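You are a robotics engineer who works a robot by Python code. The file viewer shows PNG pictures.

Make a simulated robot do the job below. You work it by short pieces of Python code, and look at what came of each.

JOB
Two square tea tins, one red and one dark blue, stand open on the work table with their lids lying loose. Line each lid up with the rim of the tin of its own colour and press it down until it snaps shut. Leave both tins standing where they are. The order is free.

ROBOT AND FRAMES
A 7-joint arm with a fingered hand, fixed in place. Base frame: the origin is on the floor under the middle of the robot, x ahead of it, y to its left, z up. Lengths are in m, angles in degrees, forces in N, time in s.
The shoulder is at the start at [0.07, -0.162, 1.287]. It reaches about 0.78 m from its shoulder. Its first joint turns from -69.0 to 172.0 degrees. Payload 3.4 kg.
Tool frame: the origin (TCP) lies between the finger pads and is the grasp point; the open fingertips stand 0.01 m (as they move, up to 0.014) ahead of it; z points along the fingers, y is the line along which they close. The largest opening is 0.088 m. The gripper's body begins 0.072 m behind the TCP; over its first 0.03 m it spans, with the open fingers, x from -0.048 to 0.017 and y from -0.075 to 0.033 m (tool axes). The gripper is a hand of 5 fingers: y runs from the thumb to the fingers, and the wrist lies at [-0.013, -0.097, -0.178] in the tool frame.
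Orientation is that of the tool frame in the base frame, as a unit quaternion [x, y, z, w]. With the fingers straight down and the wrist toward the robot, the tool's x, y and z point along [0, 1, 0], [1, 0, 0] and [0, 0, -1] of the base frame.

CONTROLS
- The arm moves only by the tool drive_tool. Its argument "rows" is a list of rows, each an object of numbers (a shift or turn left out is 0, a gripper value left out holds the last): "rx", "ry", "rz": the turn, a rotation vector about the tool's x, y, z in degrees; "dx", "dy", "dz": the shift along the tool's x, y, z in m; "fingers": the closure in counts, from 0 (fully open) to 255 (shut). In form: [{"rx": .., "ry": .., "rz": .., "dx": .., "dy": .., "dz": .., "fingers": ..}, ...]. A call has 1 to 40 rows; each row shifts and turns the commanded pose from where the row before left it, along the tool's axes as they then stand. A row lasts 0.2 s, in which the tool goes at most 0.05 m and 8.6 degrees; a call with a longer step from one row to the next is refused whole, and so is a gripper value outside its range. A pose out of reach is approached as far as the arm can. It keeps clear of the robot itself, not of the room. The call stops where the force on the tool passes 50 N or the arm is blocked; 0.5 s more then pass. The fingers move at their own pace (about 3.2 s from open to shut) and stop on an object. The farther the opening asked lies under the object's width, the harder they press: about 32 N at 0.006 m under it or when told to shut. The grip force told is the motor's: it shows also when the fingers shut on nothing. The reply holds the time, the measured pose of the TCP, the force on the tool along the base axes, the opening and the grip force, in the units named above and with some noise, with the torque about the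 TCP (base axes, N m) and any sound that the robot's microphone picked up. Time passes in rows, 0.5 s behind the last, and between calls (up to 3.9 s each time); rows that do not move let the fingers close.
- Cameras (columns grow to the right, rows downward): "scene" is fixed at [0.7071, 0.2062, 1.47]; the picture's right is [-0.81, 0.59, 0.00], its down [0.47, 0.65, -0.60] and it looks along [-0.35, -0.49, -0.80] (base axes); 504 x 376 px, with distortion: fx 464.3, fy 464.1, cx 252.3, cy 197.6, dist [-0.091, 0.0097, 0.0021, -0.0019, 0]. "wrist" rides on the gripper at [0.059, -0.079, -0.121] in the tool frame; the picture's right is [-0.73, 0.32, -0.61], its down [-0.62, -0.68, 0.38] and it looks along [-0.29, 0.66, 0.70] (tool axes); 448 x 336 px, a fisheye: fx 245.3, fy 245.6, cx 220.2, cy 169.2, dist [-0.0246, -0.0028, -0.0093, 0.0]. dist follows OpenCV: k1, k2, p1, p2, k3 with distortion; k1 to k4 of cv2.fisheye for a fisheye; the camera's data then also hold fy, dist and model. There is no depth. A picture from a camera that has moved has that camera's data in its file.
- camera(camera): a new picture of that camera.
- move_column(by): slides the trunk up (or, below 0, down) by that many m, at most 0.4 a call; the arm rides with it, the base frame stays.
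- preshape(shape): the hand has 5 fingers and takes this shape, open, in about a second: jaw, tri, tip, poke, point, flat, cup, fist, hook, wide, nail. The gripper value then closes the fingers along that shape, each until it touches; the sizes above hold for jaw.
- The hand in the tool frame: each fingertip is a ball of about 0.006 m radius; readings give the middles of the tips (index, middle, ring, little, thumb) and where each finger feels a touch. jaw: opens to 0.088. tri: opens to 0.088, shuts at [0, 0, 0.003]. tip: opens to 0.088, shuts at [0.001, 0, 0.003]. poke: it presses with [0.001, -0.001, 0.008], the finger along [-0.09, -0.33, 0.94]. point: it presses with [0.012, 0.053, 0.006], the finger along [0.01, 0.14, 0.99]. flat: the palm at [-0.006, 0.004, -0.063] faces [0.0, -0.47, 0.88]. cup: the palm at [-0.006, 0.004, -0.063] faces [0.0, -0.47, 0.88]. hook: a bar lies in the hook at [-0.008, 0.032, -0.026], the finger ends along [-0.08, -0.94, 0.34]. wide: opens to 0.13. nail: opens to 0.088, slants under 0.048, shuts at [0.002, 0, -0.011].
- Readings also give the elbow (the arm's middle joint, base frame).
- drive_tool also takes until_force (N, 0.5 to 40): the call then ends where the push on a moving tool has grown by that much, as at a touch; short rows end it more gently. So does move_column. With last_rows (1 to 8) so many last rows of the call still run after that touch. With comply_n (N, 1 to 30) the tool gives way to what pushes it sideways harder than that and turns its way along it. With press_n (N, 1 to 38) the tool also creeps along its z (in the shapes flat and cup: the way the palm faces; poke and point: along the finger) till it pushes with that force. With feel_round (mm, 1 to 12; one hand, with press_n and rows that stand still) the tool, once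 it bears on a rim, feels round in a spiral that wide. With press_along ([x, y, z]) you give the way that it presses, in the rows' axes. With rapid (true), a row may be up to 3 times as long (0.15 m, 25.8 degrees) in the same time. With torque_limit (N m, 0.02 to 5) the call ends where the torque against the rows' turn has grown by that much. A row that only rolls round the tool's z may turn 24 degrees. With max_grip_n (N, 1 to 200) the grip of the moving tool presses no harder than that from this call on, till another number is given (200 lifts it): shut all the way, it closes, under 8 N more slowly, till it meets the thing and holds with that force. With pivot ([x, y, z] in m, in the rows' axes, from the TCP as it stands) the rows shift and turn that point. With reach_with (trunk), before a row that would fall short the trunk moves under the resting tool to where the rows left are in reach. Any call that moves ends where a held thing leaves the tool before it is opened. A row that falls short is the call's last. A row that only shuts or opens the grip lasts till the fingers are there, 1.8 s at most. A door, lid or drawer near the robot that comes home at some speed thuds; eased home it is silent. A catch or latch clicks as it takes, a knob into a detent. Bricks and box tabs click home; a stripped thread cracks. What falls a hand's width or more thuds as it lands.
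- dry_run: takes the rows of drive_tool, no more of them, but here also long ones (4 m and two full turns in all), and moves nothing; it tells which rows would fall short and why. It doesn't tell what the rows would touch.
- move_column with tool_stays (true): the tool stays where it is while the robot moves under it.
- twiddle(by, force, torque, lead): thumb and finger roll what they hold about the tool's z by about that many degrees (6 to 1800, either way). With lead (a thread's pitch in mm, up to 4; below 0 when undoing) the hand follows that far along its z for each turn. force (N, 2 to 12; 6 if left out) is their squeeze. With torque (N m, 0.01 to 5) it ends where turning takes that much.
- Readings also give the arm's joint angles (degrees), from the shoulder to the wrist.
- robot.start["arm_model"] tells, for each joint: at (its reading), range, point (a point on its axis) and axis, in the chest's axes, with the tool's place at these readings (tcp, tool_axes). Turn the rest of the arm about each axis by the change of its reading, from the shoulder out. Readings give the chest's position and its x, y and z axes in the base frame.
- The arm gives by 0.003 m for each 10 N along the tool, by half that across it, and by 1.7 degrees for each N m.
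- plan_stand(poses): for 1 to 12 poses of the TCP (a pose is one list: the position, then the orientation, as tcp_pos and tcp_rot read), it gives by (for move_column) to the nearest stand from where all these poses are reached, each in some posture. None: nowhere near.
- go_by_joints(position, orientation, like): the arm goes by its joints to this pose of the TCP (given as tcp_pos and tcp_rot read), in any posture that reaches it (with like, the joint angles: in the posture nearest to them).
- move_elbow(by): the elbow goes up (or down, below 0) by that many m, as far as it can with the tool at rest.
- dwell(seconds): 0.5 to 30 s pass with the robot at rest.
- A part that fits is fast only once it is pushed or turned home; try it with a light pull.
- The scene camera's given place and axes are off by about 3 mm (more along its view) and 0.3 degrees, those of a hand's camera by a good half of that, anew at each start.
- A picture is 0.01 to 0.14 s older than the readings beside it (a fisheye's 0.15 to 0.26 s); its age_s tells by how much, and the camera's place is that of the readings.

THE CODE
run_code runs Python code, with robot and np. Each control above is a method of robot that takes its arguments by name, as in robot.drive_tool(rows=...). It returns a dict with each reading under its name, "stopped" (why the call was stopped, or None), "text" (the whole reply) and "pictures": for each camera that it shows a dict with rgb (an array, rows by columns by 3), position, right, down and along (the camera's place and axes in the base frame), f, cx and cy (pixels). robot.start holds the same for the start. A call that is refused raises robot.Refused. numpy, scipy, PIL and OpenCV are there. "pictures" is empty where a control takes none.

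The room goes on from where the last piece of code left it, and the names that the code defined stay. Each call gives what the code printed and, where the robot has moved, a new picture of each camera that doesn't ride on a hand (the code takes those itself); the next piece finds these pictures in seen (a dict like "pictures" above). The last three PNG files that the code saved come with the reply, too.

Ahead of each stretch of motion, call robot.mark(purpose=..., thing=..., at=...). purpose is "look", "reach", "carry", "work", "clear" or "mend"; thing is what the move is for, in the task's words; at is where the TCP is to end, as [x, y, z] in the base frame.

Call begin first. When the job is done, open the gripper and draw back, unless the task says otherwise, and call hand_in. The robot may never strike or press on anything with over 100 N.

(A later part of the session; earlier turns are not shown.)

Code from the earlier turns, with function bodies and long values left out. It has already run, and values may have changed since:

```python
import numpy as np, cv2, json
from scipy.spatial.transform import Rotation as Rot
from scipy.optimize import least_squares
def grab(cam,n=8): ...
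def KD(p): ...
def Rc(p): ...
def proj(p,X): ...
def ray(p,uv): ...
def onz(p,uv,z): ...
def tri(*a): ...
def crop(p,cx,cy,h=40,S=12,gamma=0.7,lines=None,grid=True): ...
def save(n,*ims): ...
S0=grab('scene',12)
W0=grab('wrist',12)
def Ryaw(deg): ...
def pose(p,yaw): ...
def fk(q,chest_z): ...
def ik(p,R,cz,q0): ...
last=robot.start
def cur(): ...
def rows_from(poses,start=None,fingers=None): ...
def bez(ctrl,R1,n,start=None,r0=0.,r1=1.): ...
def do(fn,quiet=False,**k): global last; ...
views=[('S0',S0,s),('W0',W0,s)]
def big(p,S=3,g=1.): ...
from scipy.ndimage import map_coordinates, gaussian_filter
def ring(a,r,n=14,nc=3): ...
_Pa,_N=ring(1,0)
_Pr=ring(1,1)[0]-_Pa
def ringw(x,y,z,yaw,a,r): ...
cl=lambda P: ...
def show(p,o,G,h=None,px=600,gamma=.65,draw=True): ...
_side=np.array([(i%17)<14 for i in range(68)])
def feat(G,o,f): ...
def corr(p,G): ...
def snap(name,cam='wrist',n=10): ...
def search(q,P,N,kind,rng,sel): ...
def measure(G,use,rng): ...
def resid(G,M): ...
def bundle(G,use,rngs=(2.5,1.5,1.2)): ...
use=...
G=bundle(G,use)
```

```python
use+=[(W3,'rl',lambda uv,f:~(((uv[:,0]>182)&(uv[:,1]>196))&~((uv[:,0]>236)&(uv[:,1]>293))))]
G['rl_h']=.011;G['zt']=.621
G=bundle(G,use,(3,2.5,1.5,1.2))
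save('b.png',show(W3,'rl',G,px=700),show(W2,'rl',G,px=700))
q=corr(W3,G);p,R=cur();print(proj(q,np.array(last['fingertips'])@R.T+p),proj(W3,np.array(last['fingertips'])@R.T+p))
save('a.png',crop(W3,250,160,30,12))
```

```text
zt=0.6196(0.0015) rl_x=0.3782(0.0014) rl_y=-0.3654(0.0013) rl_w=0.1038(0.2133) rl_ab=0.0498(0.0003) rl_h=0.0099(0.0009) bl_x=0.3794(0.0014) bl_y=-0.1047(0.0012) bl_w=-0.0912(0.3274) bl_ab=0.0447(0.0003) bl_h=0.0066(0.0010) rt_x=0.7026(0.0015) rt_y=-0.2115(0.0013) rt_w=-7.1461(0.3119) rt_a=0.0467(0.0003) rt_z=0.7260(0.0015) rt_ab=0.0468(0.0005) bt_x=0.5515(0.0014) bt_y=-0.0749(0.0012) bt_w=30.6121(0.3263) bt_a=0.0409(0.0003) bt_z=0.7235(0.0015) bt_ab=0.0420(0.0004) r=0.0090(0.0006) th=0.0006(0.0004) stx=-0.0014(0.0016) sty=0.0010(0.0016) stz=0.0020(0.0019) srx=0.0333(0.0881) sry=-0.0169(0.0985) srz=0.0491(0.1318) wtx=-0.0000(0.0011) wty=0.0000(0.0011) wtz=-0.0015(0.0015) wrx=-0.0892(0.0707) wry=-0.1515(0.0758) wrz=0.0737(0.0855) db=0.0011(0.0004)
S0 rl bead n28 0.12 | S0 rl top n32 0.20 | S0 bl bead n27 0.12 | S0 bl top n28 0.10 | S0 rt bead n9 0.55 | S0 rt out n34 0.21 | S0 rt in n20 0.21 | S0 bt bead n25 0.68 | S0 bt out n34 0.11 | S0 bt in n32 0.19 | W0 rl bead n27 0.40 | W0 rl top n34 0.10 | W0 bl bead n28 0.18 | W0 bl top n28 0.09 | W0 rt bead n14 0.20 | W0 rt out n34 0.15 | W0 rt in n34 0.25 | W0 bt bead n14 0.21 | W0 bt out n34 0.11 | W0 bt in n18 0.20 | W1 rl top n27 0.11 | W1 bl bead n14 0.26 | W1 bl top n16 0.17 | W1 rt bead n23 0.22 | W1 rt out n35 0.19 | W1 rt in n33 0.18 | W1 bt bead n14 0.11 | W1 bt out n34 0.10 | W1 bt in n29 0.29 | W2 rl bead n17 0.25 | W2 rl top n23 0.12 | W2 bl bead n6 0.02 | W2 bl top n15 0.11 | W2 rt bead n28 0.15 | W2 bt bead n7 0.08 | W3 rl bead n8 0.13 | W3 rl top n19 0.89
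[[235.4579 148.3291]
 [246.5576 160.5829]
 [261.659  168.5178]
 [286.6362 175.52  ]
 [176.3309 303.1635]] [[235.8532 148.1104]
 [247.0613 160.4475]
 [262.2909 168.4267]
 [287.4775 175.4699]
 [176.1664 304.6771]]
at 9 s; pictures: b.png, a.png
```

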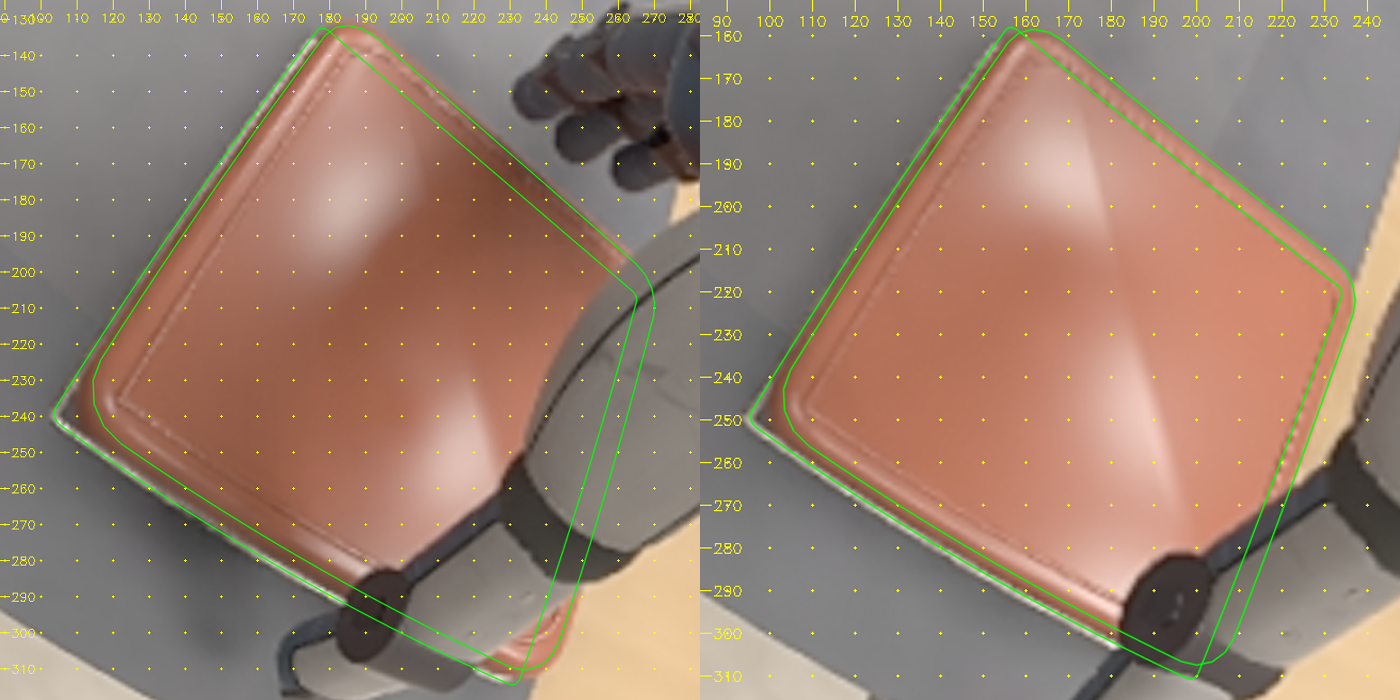

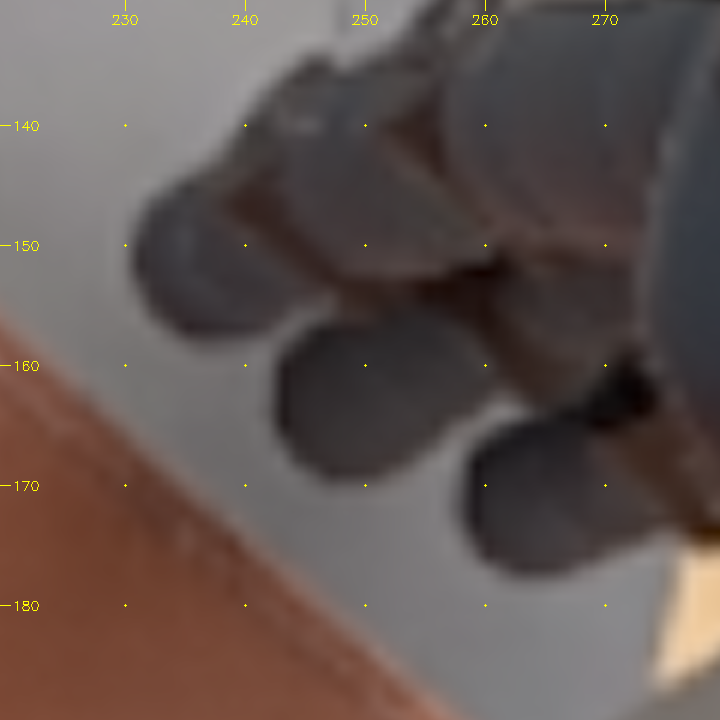

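```python
do(robot.drive_tool,rows=[dict(dz=.003)]*2+[dict(dz=.0012)]*6,until_force=2.5)
```

```text
time_s: 11.5
tcp_pos: [0.3774, -0.3644, 0.6234]
tcp_rot: [0.706, 0.708, 0.001, -0.002]
ft_force: [-0.7, 0.5, -0.5]
wrist_torque: [0.01, -0.03, -0.03]
opening: 0.11
finger_force: 0.0
shape: wide
fingertips: [[0.0049, 0.0607, -0.0042], [-0.009, 0.0607, -0.0038], [-0.0226, 0.0611, -0.007], [-0.0363, 0.0563, -0.0233], [-0.0001, -0.0613, -0.0053]]
joint angles: [-20.5, 70.9, -12.3, 109.7, 33.6, -34.9, 41.8]
elbow: [0.0602, -0.4495, 0.9178]
joints allow a turn about the tool's z of: [50.0, -10.0]
trunk travel left (down, up): [-0.514, 0.426]
chest position: [-0.0008, -0.003, 1.0268]
chest axes: [[1.0, 0.0, 0.0001], [0.0, 1.0, 0.0024], [-0.0001, -0.0024, 1.0]]
stopped in row 8: the force on the tool changed by as much as was asked; the commanded pose now lies on the row's line, as far along as the tool got
--
at 12 s; pictures: scene
```

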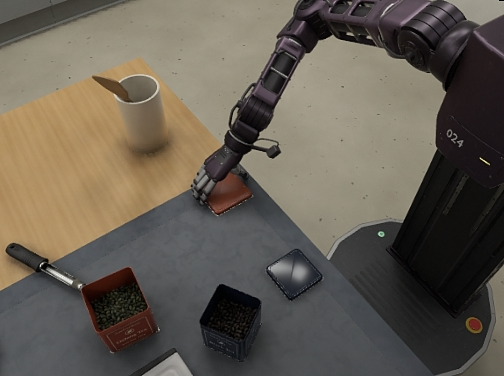

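```python
do(robot.drive_tool,rows=[dict(dz=-.0015,fingers=55),dict(dz=-.001,fingers=72),dict(fingers=255),dict(),dict()],max_grip_n=22)
snap('W4');snap('S4','scene')
save('b.png',show(W4,'rl',G,px=800),show(S4,'rl',G,px=800,h=50))
```

```text
time_s: 13.2
tcp_pos: [0.3776, -0.3643, 0.6263]
tcp_rot: [0.706, 0.709, 0.001, -0.002]
ft_force: [-1.0, 0.9, 1.0]
mean force: [-0.25, -0.17, 0.83]
wrist_torque: [0.0, 0.05, -0.03]
opening: 0.0994
finger_force: 22.5
shape: wide
fingertips: [[0.0039, 0.0561, -0.0018], [-0.01, 0.0573, -0.0013], [-0.0231, 0.0566, -0.0031], [-0.0356, 0.0493, -0.0172], [0.0006, -0.0518, -0.0005]]
touch: [[0.0048, 0.0525, -0.0022], [-0.0099, 0.0526, -0.0007], [-0.0228, 0.0523, -0.002], -, [0.0, -0.0488, -0.0007]]
joint angles: [-21.1, 71.6, -11.7, 110.3, 33.9, -35.0, 42.2]
elbow: [0.0594, -0.4528, 0.9208]
joints allow a turn about the tool's z of: [50.0, -10.0]
trunk travel left (down, up): [-0.514, 0.426]
chest position: [-0.001, -0.0029, 1.0268]
chest axes: [[1.0, 0.0, 0.0003], [0.0, 1.0, 0.0022], [-0.0003, -0.0022, 1.0]]
--
at 13 s; pictures: scene, b.png
```

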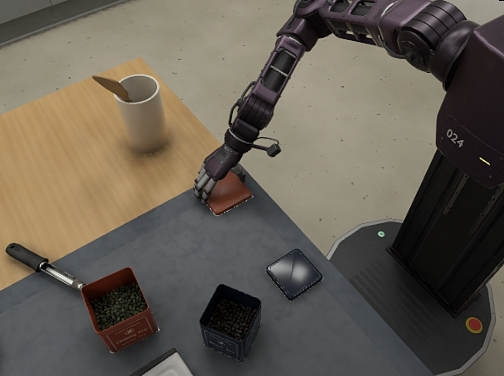

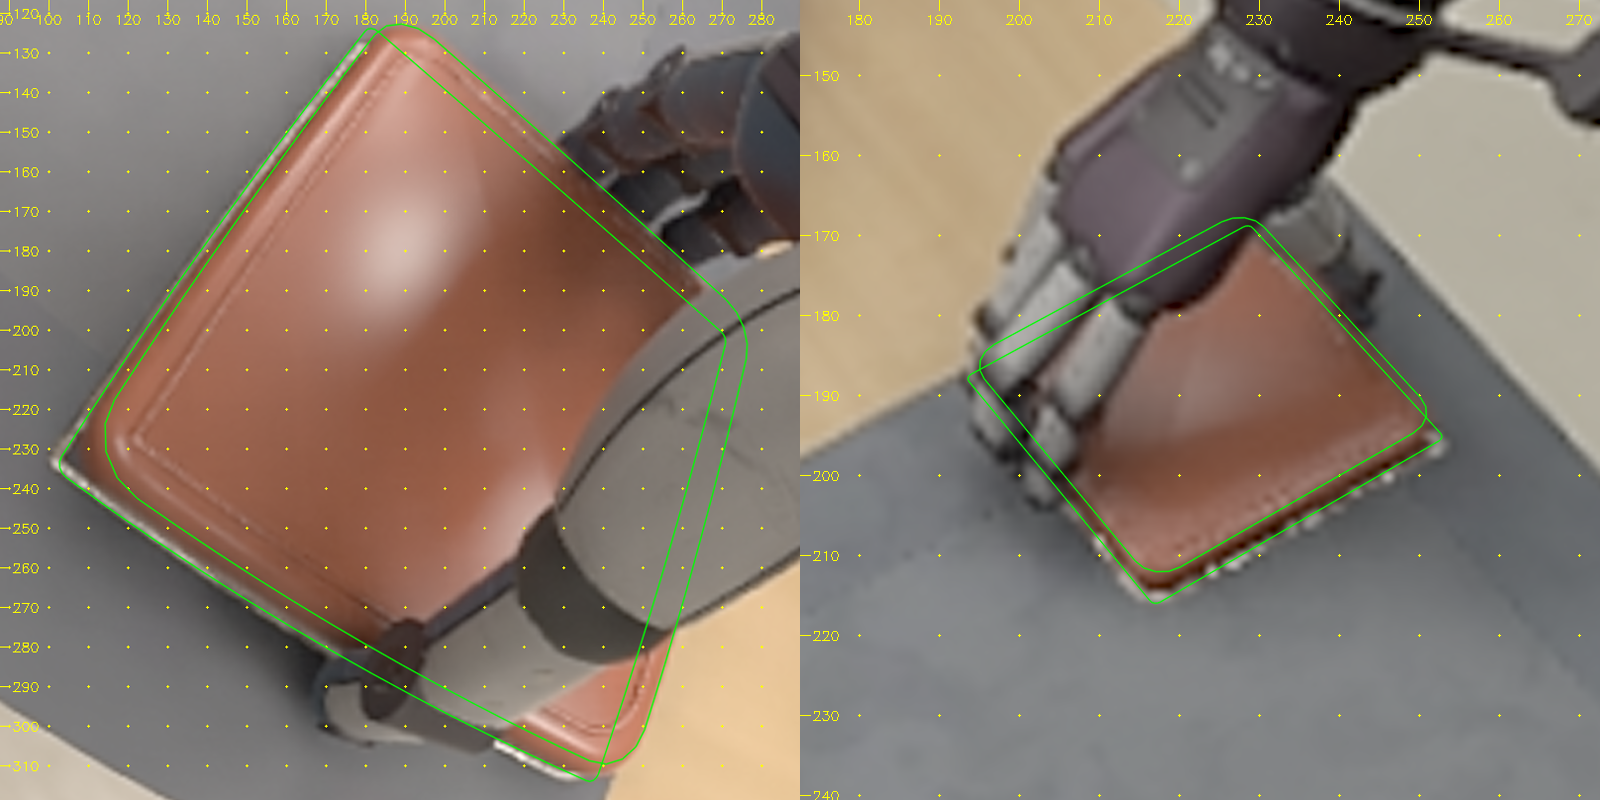

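```python
path=bez([[0.378,-0.364,0.76],[0.47,-0.32,0.80],[0.688,-0.224,0.762]],Ryaw(-7.1),16,r0=.15)
print(np.array([p for p,_ in path]))
rows=rows_from(path+[(np.array([.7015,-.211,.74]),Ryaw(-7.1)),(np.array([.7015,-.211,.712]),Ryaw(-7.1))])
print(robot.dry_run(rows=rows)['text'])
```

```text
[[ 0.3777 -0.3643  0.6311]
 [ 0.3783 -0.364   0.6447]
 [ 0.3808 -0.3627  0.6656]
 [ 0.3878 -0.3594  0.6919]
 [ 0.4023 -0.3526  0.72  ]
 [ 0.4264 -0.3414  0.7444]
 [ 0.4579 -0.327   0.7613]
 [ 0.4932 -0.3109  0.7709]
 [ 0.5294 -0.2945  0.775 ]
 [ 0.5647 -0.2787  0.7755]
 [ 0.5978 -0.2639  0.7738]
 [ 0.6273 -0.2508  0.7709]
 [ 0.6522 -0.2398  0.7677]
 [ 0.6713 -0.2313  0.7648]
 [ 0.6836 -0.2259  0.7628]
 [ 0.688  -0.224   0.762 ]]
every row is in reach
fingertips at the last pose, as now bent (base frame): [[0.758, -0.215, 0.715], [0.757, -0.229, 0.714], [0.755, -0.242, 0.716], [0.746, -0.254, 0.73], [0.651, -0.204, 0.712]]
at 13 s; pictures: scene
```

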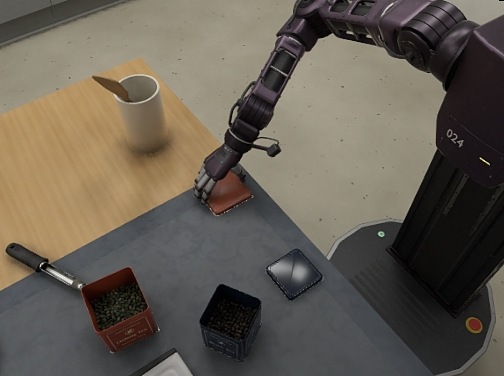

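```python
robot.mark(purpose='carry',thing='red lid',at=[0.701,-0.211,0.730])
do(robot.drive_tool,rows=rows_from(path))
snap('W5');snap('S5','scene')
save('a.png',big(W5));save('b.png',show(W5,'rt',G,px=900),show(S5,'rt',G,px=900,h=60))
```

```text
time_s: 15.0
tcp_pos: [0.4328, -0.3402, 0.747]
tcp_rot: [0.717, 0.697, 0.001, -0.002]
ft_force: [-0.2, -0.6, -0.4]
wrist_torque: [-0.01, -0.01, 0.0]
opening: 0.057
finger_force: 0.1
shape: wide
fingertips: [[0.005, 0.0317, 0.0043], [-0.009, 0.0393, 0.0035], [-0.0227, 0.0416, -0.0001], [-0.036, 0.0441, -0.014], [-0.0004, -0.0312, 0.0031]]
joint angles: [0.6, 76.1, -12.2, 119.1, 49.4, -56.8, 40.2]
elbow: [0.0994, -0.4598, 0.9504]
joints allow a turn about the tool's z of: [30.0, -80.0]
trunk travel left (down, up): [-0.515, 0.425]
chest position: [-0.0005, -0.0024, 1.0291]
chest axes: [[1.0, 0.0, -0.0005], [0.0, 1.0, 0.0022], [0.0005, -0.0022, 1.0]]
heard: thud
stopped in row 7: the held thing left the tool; the commanded pose is now the measured one
--
at 16 s; pictures: scene, a.png, b.png
```

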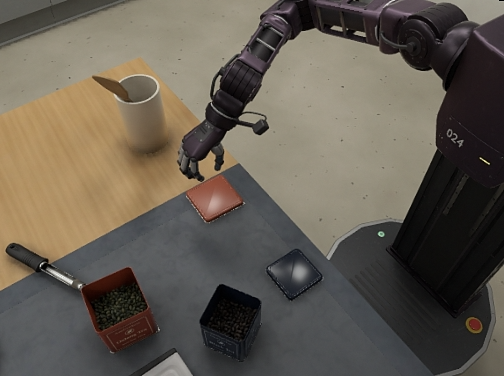

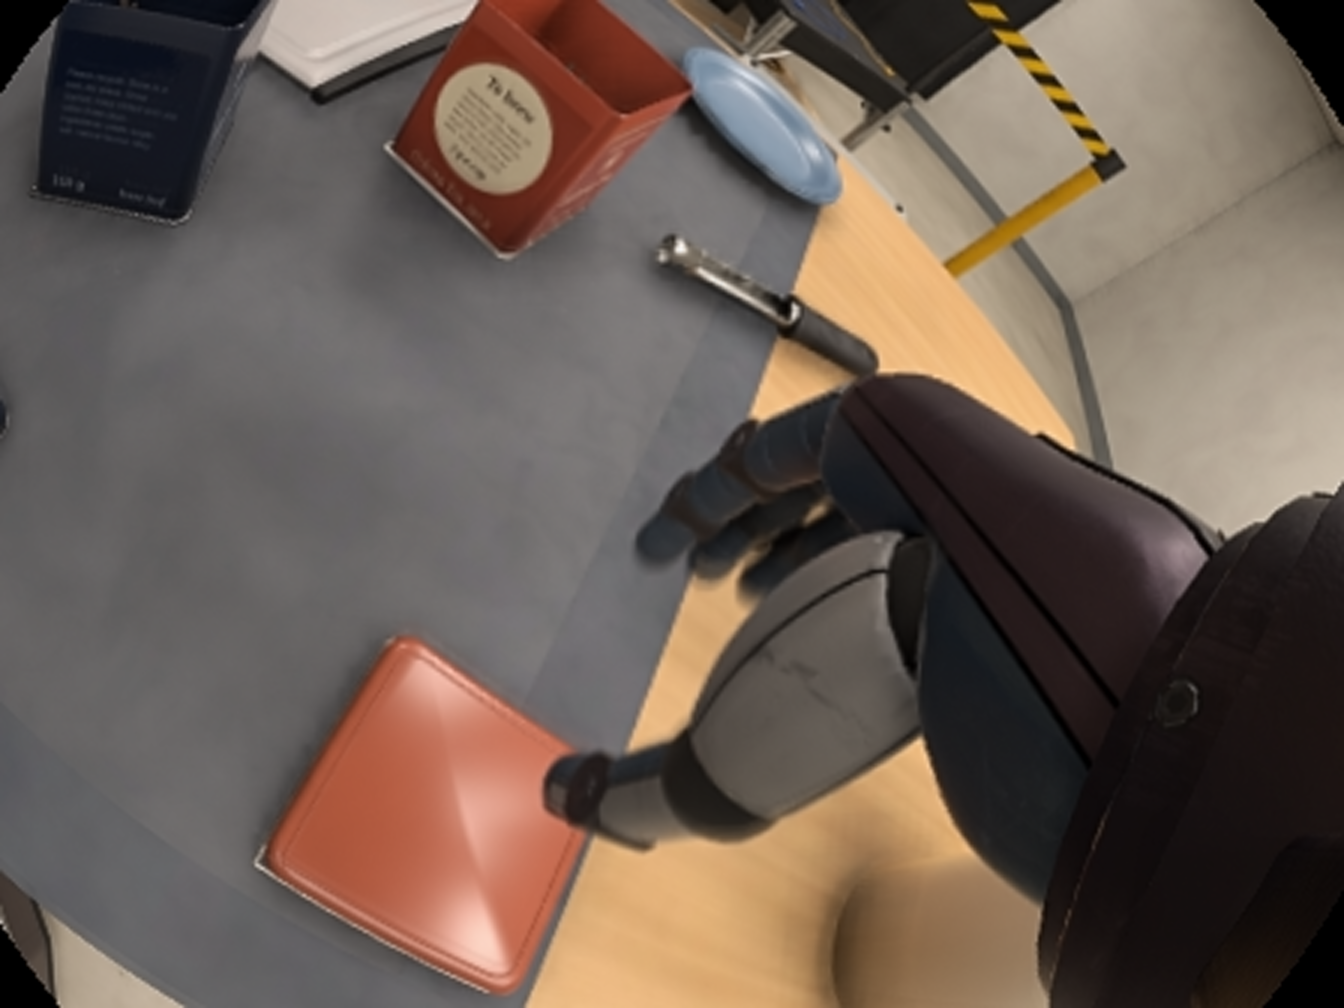

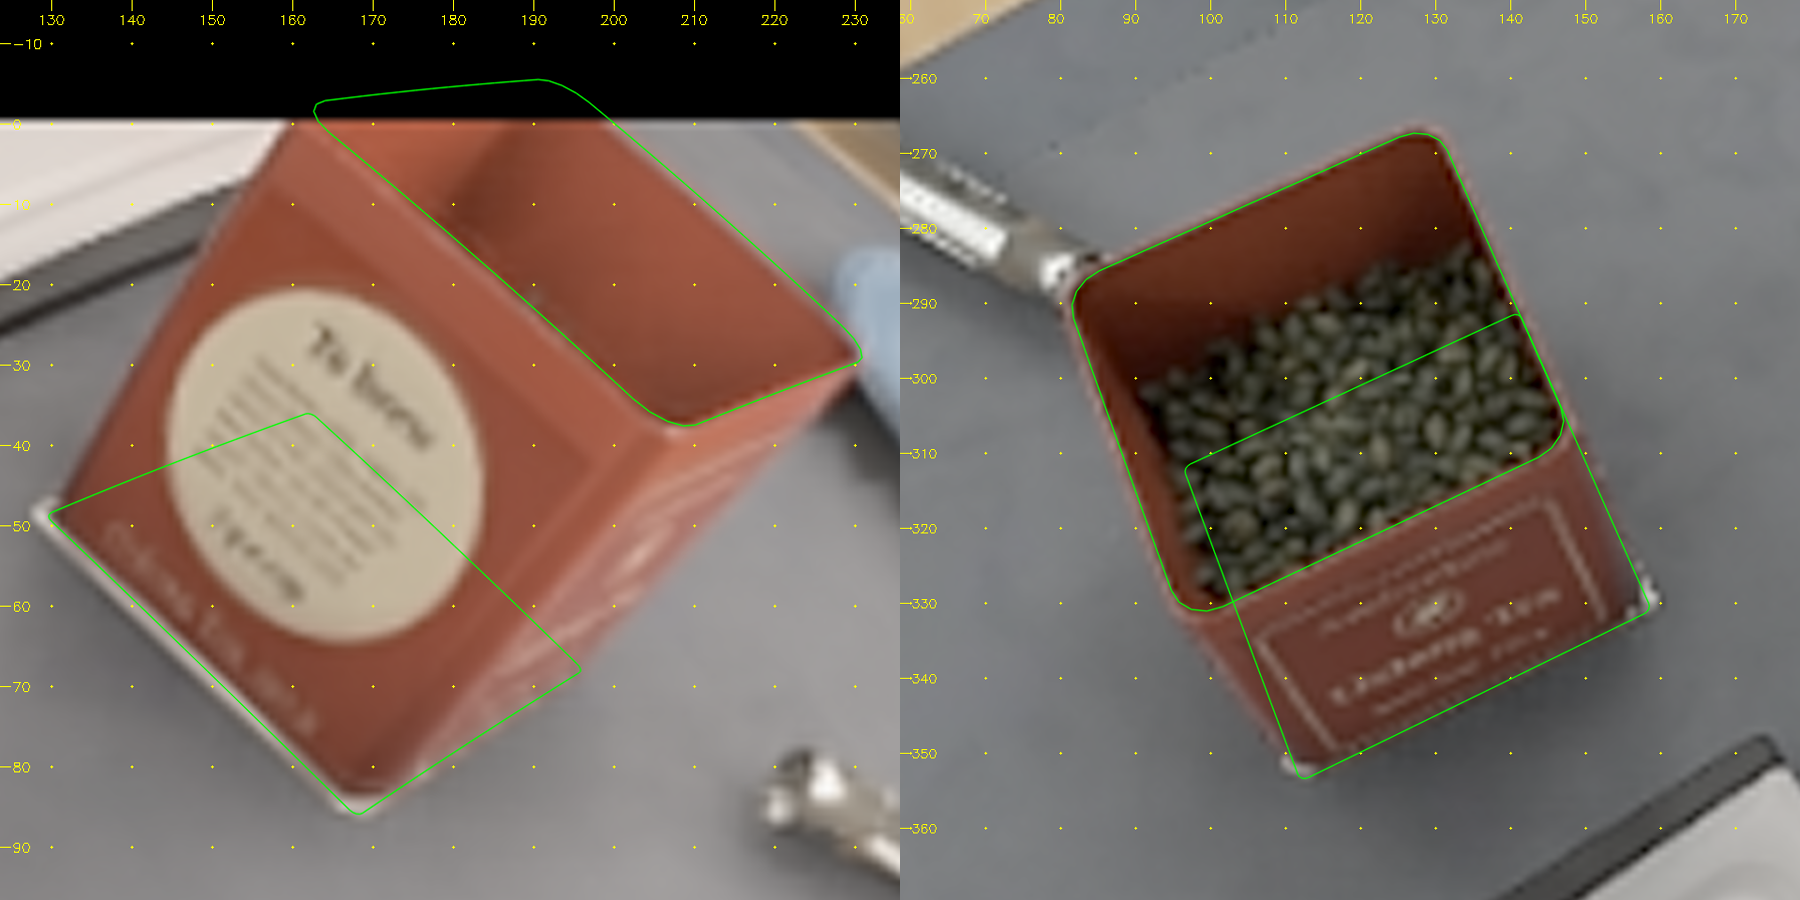

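```python
snap('W5');snap('S5','scene')
print(onz(corr(S5,G),[(215,197)],0.63))
for k in('x','y','w','ab','h'): G['Rl_'+k]=G['rl_'+k]
c=onz(corr(W5,G),[(85.5,287),(130.5,213),(166,331.5)],0.621);print(c,np.degrees(np.arctan2(*(c[1]-c[0])[[1,0]])))
G['Rl_x'],G['Rl_y']=((c[1]+c[2])/2)[:2];G['Rl_w']=np.degrees(np.arctan2(*(c[1]-c[0])[[1,0]]))
use+=[(S5,'Rl'),(W5,'Rl',lambda uv,f:~((uv[:,0]>178)&(uv[:,1]>245)&(uv[:,1]<282))),(W5,'rt'),(W5,'bt')]
G=bundle(G,use,(3,2.5,1.5,1.2))
save('b.png',show(W5,'Rl',G,px=700),show(S5,'Rl',G,px=700))
save('a.png',crop(W3,24,24,24,16,.45),crop(W2,24,52,24,16,.45))
save('c.png',crop(W4,125,235,32,12),crop(W4,245,160,32,12,.5))
```

```text
[[ 0.4052 -0.3563  0.63  ]]
[[ 0.3594 -0.3106  0.621 ]
 [ 0.4545 -0.3138  0.621 ]
 [ 0.3561 -0.4071  0.621 ]] -1.9108990642156833
zt=0.6200(0.0014) rl_x=0.3782(0.0014) rl_y=-0.3655(0.0012) rl_w=0.1560(0.2118) rl_ab=0.0499(0.0003) rl_h=0.0097(0.0009) bl_x=0.3795(0.0014) bl_y=-0.1048(0.0012) bl_w=-0.1873(0.3357) bl_ab=0.0447(0.0002) bl_h=0.0063(0.0009) rt_x=0.7028(0.0015) rt_y=-0.2116(0.0013) rt_w=-7.1400(0.2782) rt_a=0.0466(0.0002) rt_z=0.7266(0.0014) rt_ab=0.0465(0.0004) bt_x=0.5518(0.0014) bt_y=-0.0749(0.0012) bt_w=30.4538(0.2930) bt_a=0.0410(0.0002) bt_z=0.7236(0.0014) bt_ab=0.0418(0.0003) r=0.0089(0.0006) th=0.0006(0.0004) stx=-0.0019(0.0016) sty=0.0009(0.0015) stz=0.0015(0.0018) srx=0.0274(0.0860) sry=-0.0422(0.0969) srz=0.0084(0.1259) wtx=-0.0000(0.0011) wty=0.0002(0.0011) wtz=-0.0016(0.0015) wrx=-0.1231(0.0675) wry=-0.1780(0.0683) wrz=0.0802(0.0839) db=0.0012(0.0003) Rl_x=0.4056(0.0014) Rl_y=-0.3612(0.0014) Rl_w=-1.5551(0.4270) Rl_ab=0.0500(0.0005) Rl_h=0.0093(0.0016)
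S0 rl bead n28 0.19 | S0 rl top n32 0.14 | S0 bl bead n27 0.11 | S0 bl top n27 0.10 | S0 rt bead n10 0.54 | S0 rt out n34 0.21 | S0 rt in n20 0.31 | S0 bt bead n24 0.64 | S0 bt out n34 0.10 | S0 bt in n31 0.14 | W0 rl bead n27 0.41 | W0 rl top n34 0.10 | W0 bl bead n27 0.19 | W0 bl top n28 0.11 | W0 rt bead n14 0.25 | W0 rt out n34 0.19 | W0 rt in n34 0.21 | W0 bt bead n14 0.24 | W0 bt out n34 0.10 | W0 bt in n18 0.20 | W1 rl top n27 0.20 | W1 bl bead n14 0.27 | W1 bl top n16 0.21 | W1 rt bead n23 0.22 | W1 rt out n35 0.19 | W1 rt in n33 0.10 | W1 bt bead n14 0.17 | W1 bt out n34 0.09 | W1 bt in n32 0.39 | W2 rl bead n17 0.19 | W2 rl top n23 0.20 | W2 bl bead n6 0.02 | W2 bl top n15 0.12 | W2 rt bead n28 0.18 | W2 bt bead n7 0.12 | W3 rl bead n8 0.14 | W3 rl top n18 0.87 | S5 Rl bead n27 0.19 | S5 Rl top n33 0.61 | W5 Rl bead n4 0.39 | W5 Rl top n23 0.11 | W5 rt bead n26 0.33 | W5 rt out n13 0.18 | W5 rt in n29 0.11 | W5 bt bead n23 0.19 | W5 bt in n10 0.05
at 17 s; pictures: b.png, a.png, c.png
```

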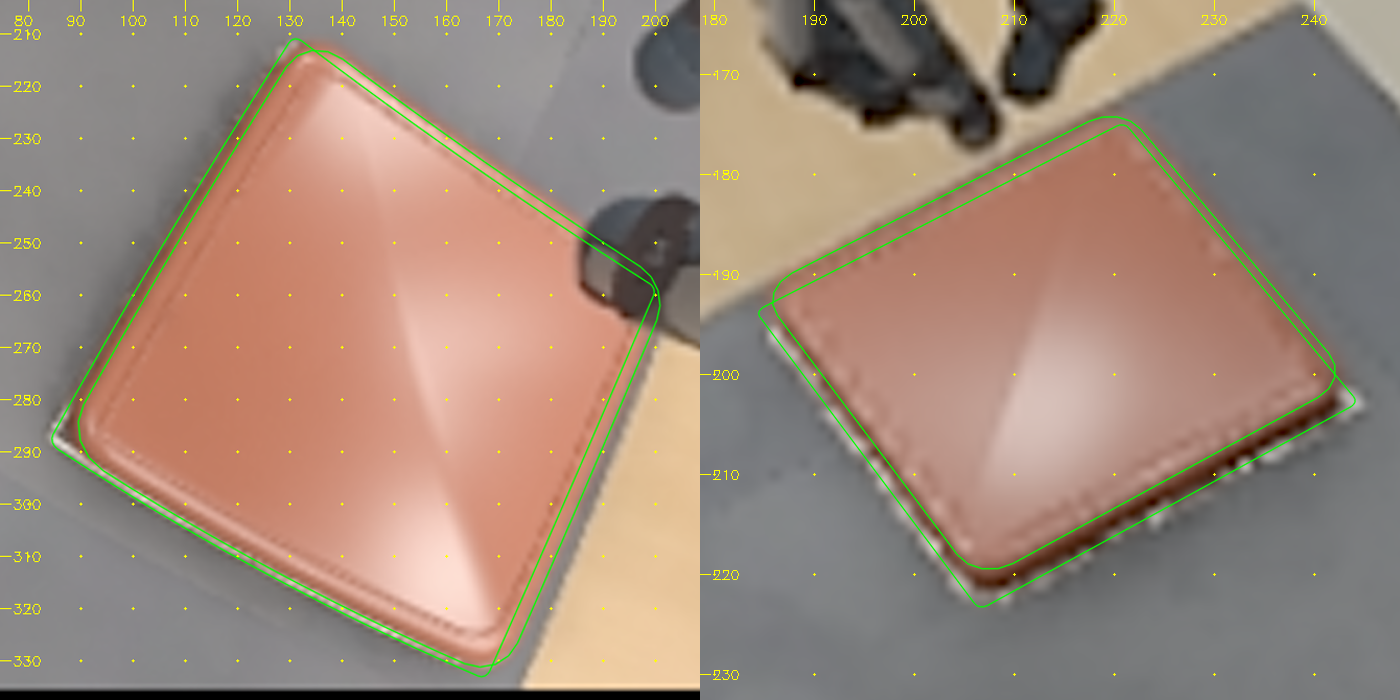

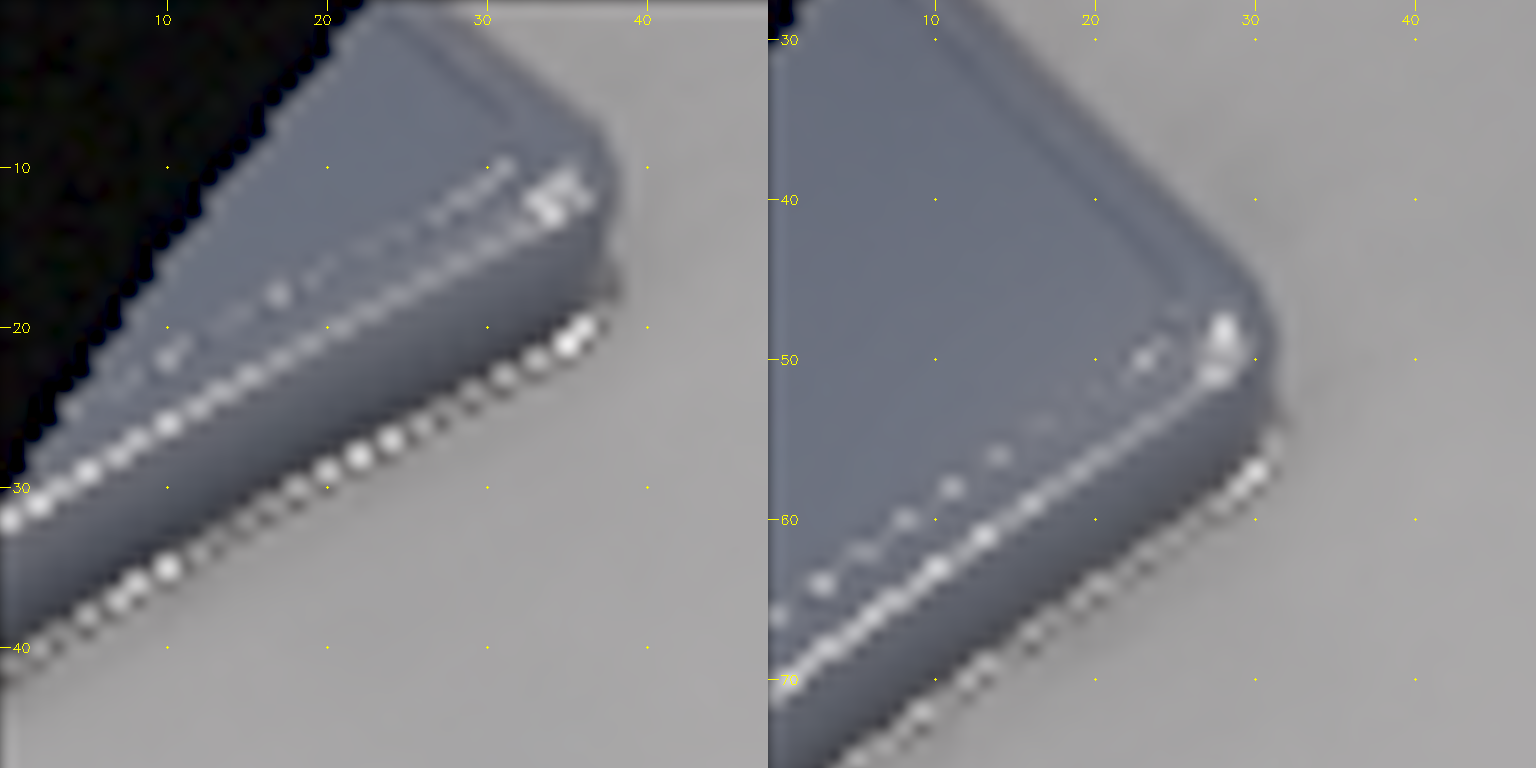

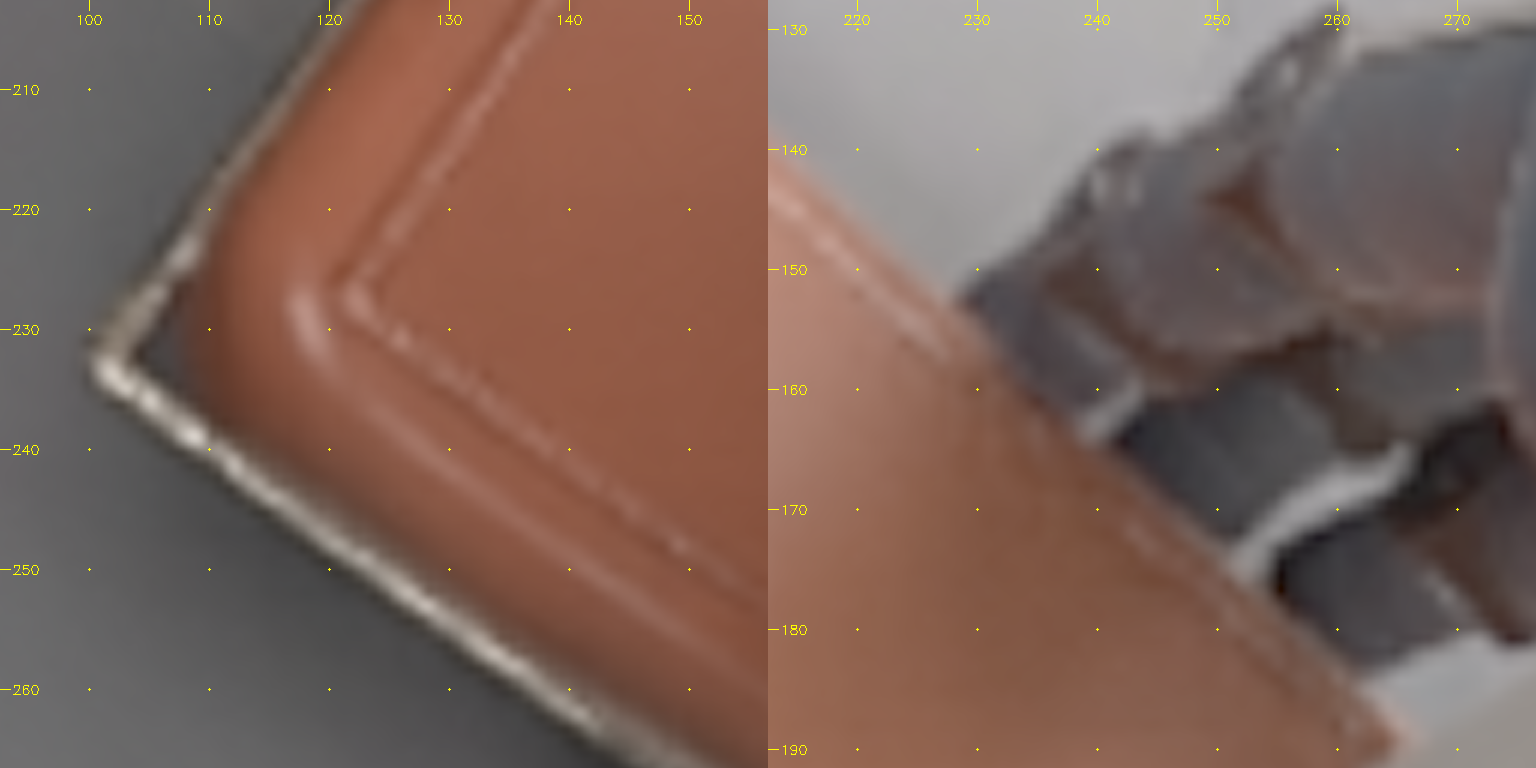

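```python
def toolplane(p,uv,x):
    q=corr(p,G);t,R=p['tcp'];o=R.T@(q['position']-t);d=ray(q,uv)@R
    return o+d*((x-o[0])/d[:,0])[:,None]
print('thumb IP cap',[toolplane(W4,[(187,286)],x)[0] for x in(.005,.008,.011)])
print('W3',[toolplane(W3,[(192,295)],x)[0] for x in(.005,.008,.011)])
def rect(p,x,S=6000):
    q=corr(p,G);t,R=p['tcp'];yy,zz=np.meshgrid(np.arange(-.08,.08,1/S),np.arange(-.07,.02,1/S))
    X=np.stack([np.full_like(yy,x),yy,zz],-1).reshape(-1,3)@R.T+t;uv=proj(q,X).reshape(*yy.shape,2).astype(np.float32)
    im=(np.clip(cv2.remap(p['rgb'].astype(np.float32),uv[...,0],uv[...,1],cv2.INTER_CUBIC)/255,0,1)**.6*255).astype(np.uint8)
    for y in np.arange(-.07,.08,.01):
        for z in np.arange(-.06,.02,.01): cv2.circle(im,(int((y+.08)*S),int((z+.07)*S)),2 if abs(z)>1e-6 else 3,(255,255,0) if abs(z)>1e-6 else(0,255,0),-1)
    return im
save('a.png',rect(W3,0),rect(W4,0));save('b.png',rect(S3,0.002,3000),rect(S4,0.002,3000))
save('c.png',crop(W4,195,280,36,12,.6),crop(W3,195,290,36,12,.6))
```

```text
thumb IP cap [array([ 0.005 , -0.0538, -0.0193]), array([ 0.008 , -0.0553, -0.0251]), array([ 0.011 , -0.0568, -0.0309])]
W3 [array([ 0.005 , -0.058 , -0.0266]), array([ 0.008 , -0.0593, -0.032 ]), array([ 0.011 , -0.0605, -0.0374])]
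at 17 s; pictures: a.png, b.png, c.png
```

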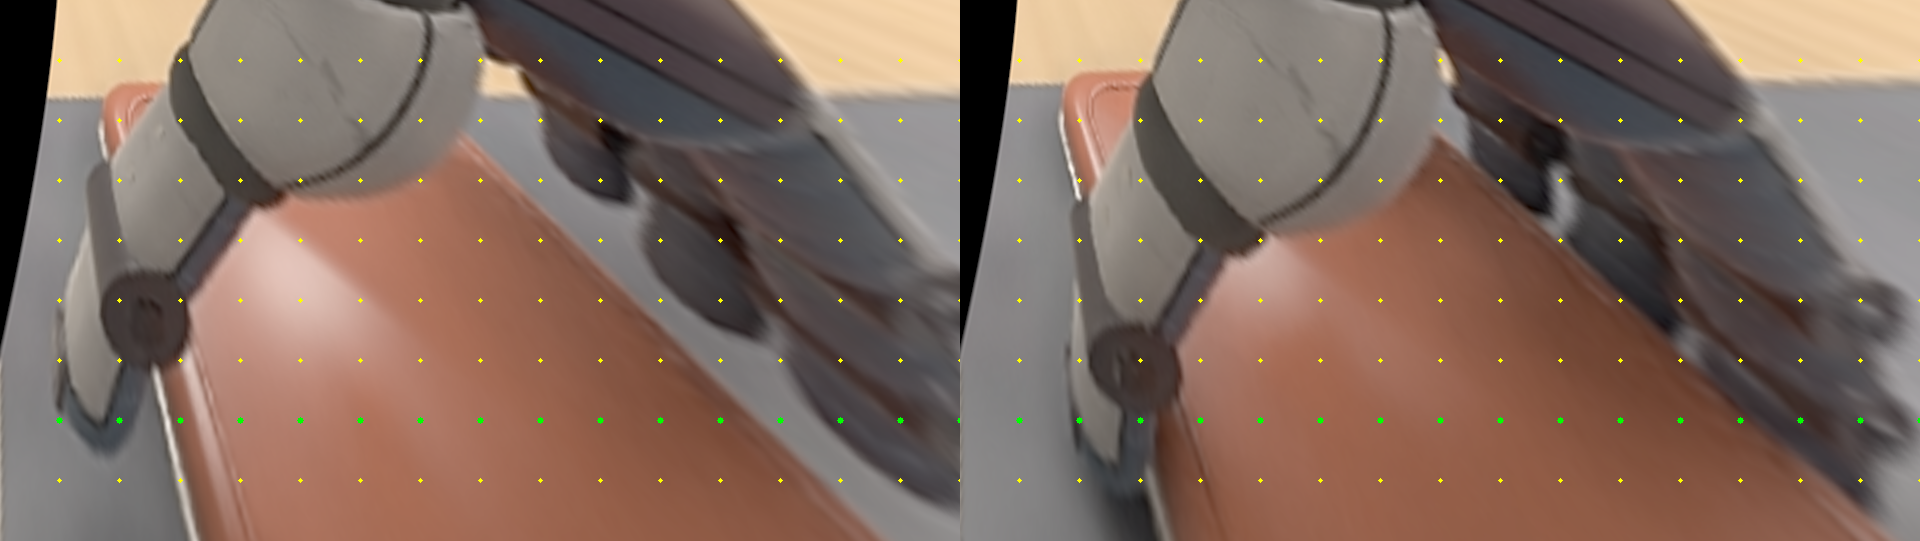

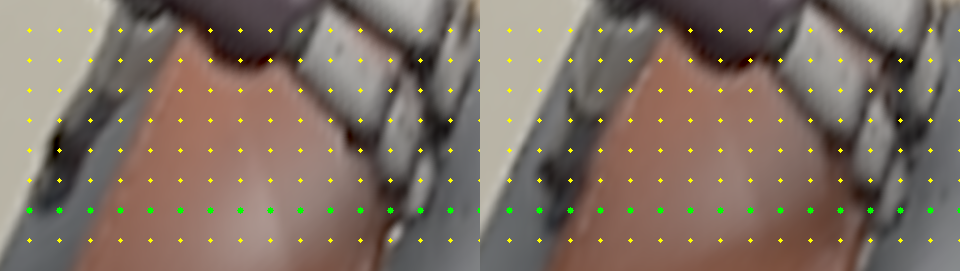

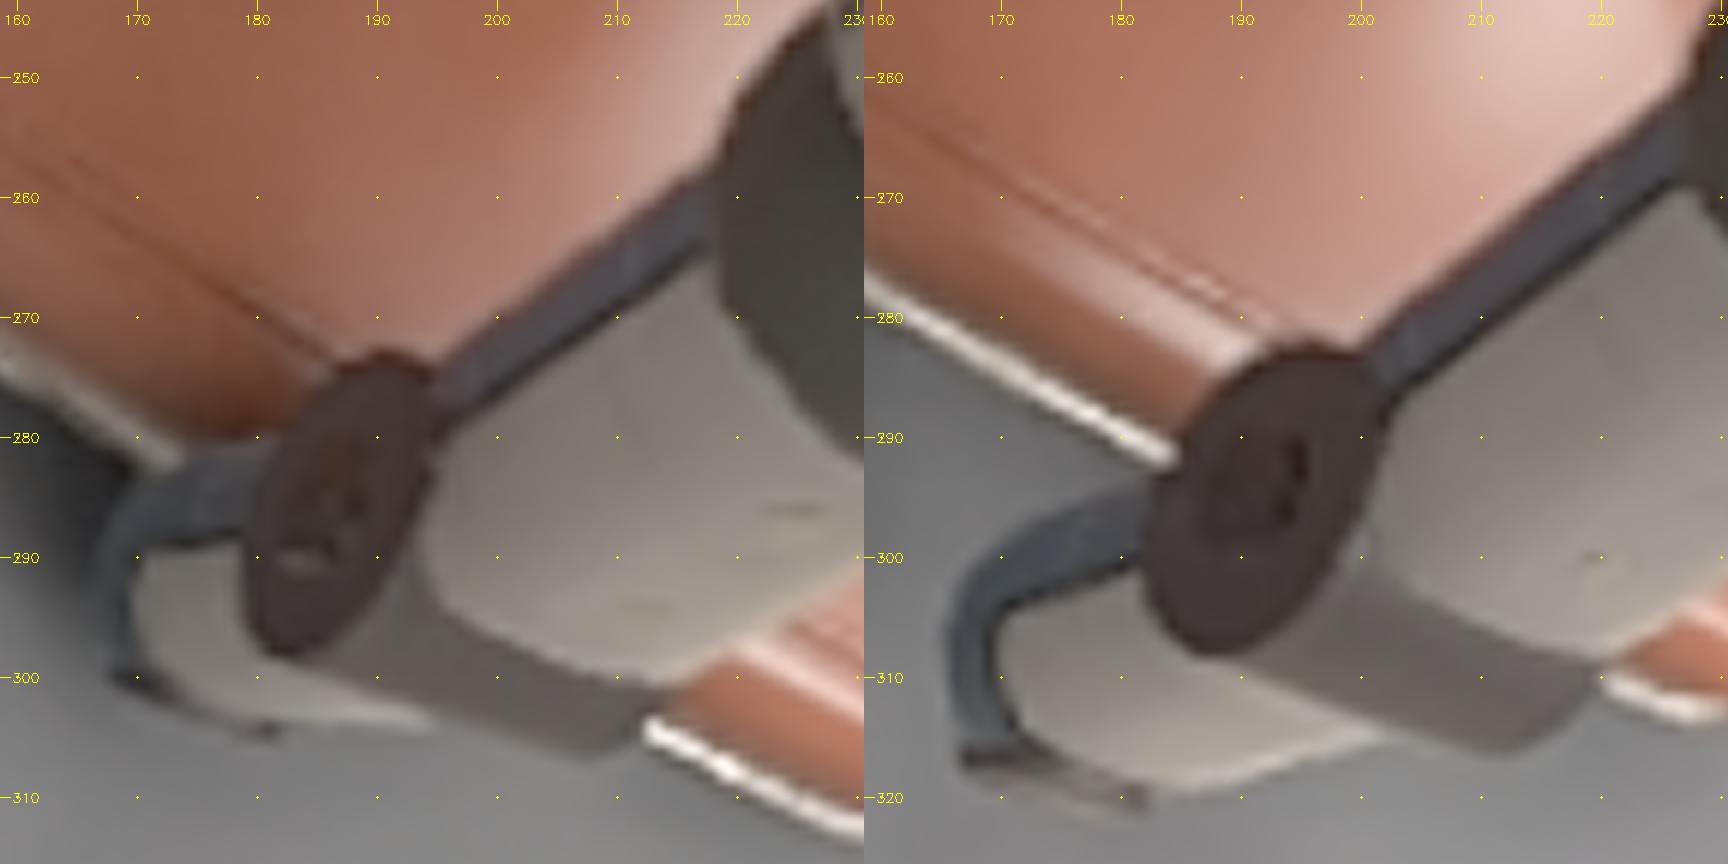

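```python
robot.mark(purpose='mend',thing='red lid',at=[0.4045,-0.3605,0.625])
do(robot.drive_tool,rows=rows_from(bez([[0.405,-0.360,0.71],[0.4045,-0.3605,0.643]],Ryaw(-1.6),13),fingers=38))
snap('W6');snap('S6','scene')
def handmask(uv,f): return ~((uv[:,0]>165)&(uv[:,1]>190)&(uv[:,0]+uv[:,1]*.8>385))
use+=[(W6,'Rl',handmask)]
G=bundle(G,use,(3,1.5))
save('b.png',show(W6,'Rl',G,px=800),show(S6,'Rl',G,px=800,h=50))
```

```text
time_s: 20.6
tcp_pos: [0.4055, -0.3613, 0.6444]
tcp_rot: [0.717, 0.697, 0.001, -0.002]
ft_force: [0.1, 0.7, 0.1]
wrist_torque: [-0.02, 0.0, 0.03]
opening: 0.1106
finger_force: 0.0
shape: wide
fingertips: [[0.0053, 0.061, -0.005], [-0.0083, 0.0613, -0.0033], [-0.0233, 0.0624, -0.0066], [-0.0362, 0.058, -0.0235], [0.0, -0.0614, -0.0047]]
joint angles: [-12.0, 69.7, -14.5, 109.7, 37.3, -41.5, 39.6]
elbow: [0.0738, -0.4497, 0.9116]
joints allow a turn about the tool's z of: [40.0, -20.0]
trunk travel left (down, up): [-0.515, 0.425]
chest position: [-0.001, -0.0025, 1.0291]
chest axes: [[1.0, 0.0, 0.0], [0.0, 1.0, 0.0023], [0.0, -0.0023, 1.0]]
--
zt=0.6203(0.0014) rl_x=0.3783(0.0014) rl_y=-0.3657(0.0012) rl_w=0.1544(0.2062) rl_ab=0.0499(0.0003) rl_h=0.0095(0.0008) bl_x=0.3798(0.0014) bl_y=-0.1051(0.0012) bl_w=-0.2010(0.3358) bl_ab=0.0447(0.0002) bl_h=0.0060(0.0009) rt_x=0.7030(0.0014) rt_y=-0.2120(0.0013) rt_w=-7.1679(0.2766) rt_a=0.0466(0.0002) rt_z=0.7268(0.0014) rt_ab=0.0464(0.0004) bt_x=0.5520(0.0013) bt_y=-0.0753(0.0012) bt_w=30.3617(0.2953) bt_a=0.0410(0.0002) bt_z=0.7238(0.0014) bt_ab=0.0418(0.0003) r=0.0088(0.0006) th=0.0007(0.0004) stx=-0.0017(0.0016) sty=0.0010(0.0015) stz=0.0013(0.0018) srx=0.0073(0.0843) sry=-0.0067(0.0958) srz=-0.0227(0.1254) wtx=0.0000(0.0011) wty=0.0003(0.0011) wtz=-0.0015(0.0015) wrx=-0.1307(0.0675) wry=-0.2086(0.0670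) wrz=0.0403(0.0826) db=0.0011(0.0003) Rl_x=0.4060(0.0014) Rl_y=-0.3649(0.0013) Rl_w=-1.3896(0.3548) Rl_ab=0.0497(0.0004) Rl_h=0.0089(0.0009)
S0 rl bead n28 0.15 | S0 rl top n31 0.16 | S0 bl bead n27 0.15 | S0 bl top n30 0.18 | S0 rt bead n12 0.69 | S0 rt out n34 0.23 | S0 rt in n20 0.22 | S0 bt bead n25 0.72 | S0 bt out n34 0.09 | S0 bt in n32 0.21 | W0 rl bead n27 0.43 | W0 rl top n34 0.10 | W0 bl bead n28 0.20 | W0 bl top n27 0.08 | W0 rt bead n14 0.25 | W0 rt out n34 0.15 | W0 rt in n34 0.23 | W0 bt bead n14 0.21 | W0 bt out n34 0.10 | W0 bt in n19 0.20 | W1 rl top n30 0.43 | W1 bl bead n14 0.28 | W1 bl top n16 0.21 | W1 rt bead n23 0.20 | W1 rt out n35 0.19 | W1 rt in n33 0.11 | W1 bt bead n14 0.16 | W1 bt out n34 0.09 | W1 bt in n32 0.38 | W2 rl bead n17 0.16 | W2 rl top n25 0.27 | W2 bl bead n6 0.06 | W2 bl top n15 0.12 | W2 rt bead n28 0.19 | W2 bt bead n6 0.14 | W3 rl bead n8 0.13 | W3 rl top n19 0.65 | S5 Rl bead n27 0.71 | S5 Rl top n33 0.20 | W5 Rl bead n1 0.92 | W5 Rl top n22 0.24 | W5 rt bead n26 0.28 | W5 rt out n13 0.19 | W5 rt in n29 0.15 | W5 bt bead n27 0.23 | W5 bt in n10 0.06 | W6 Rl bead n7 0.07 | W6 Rl top n13 0.35
at 21 s; pictures: scene, b.png
```

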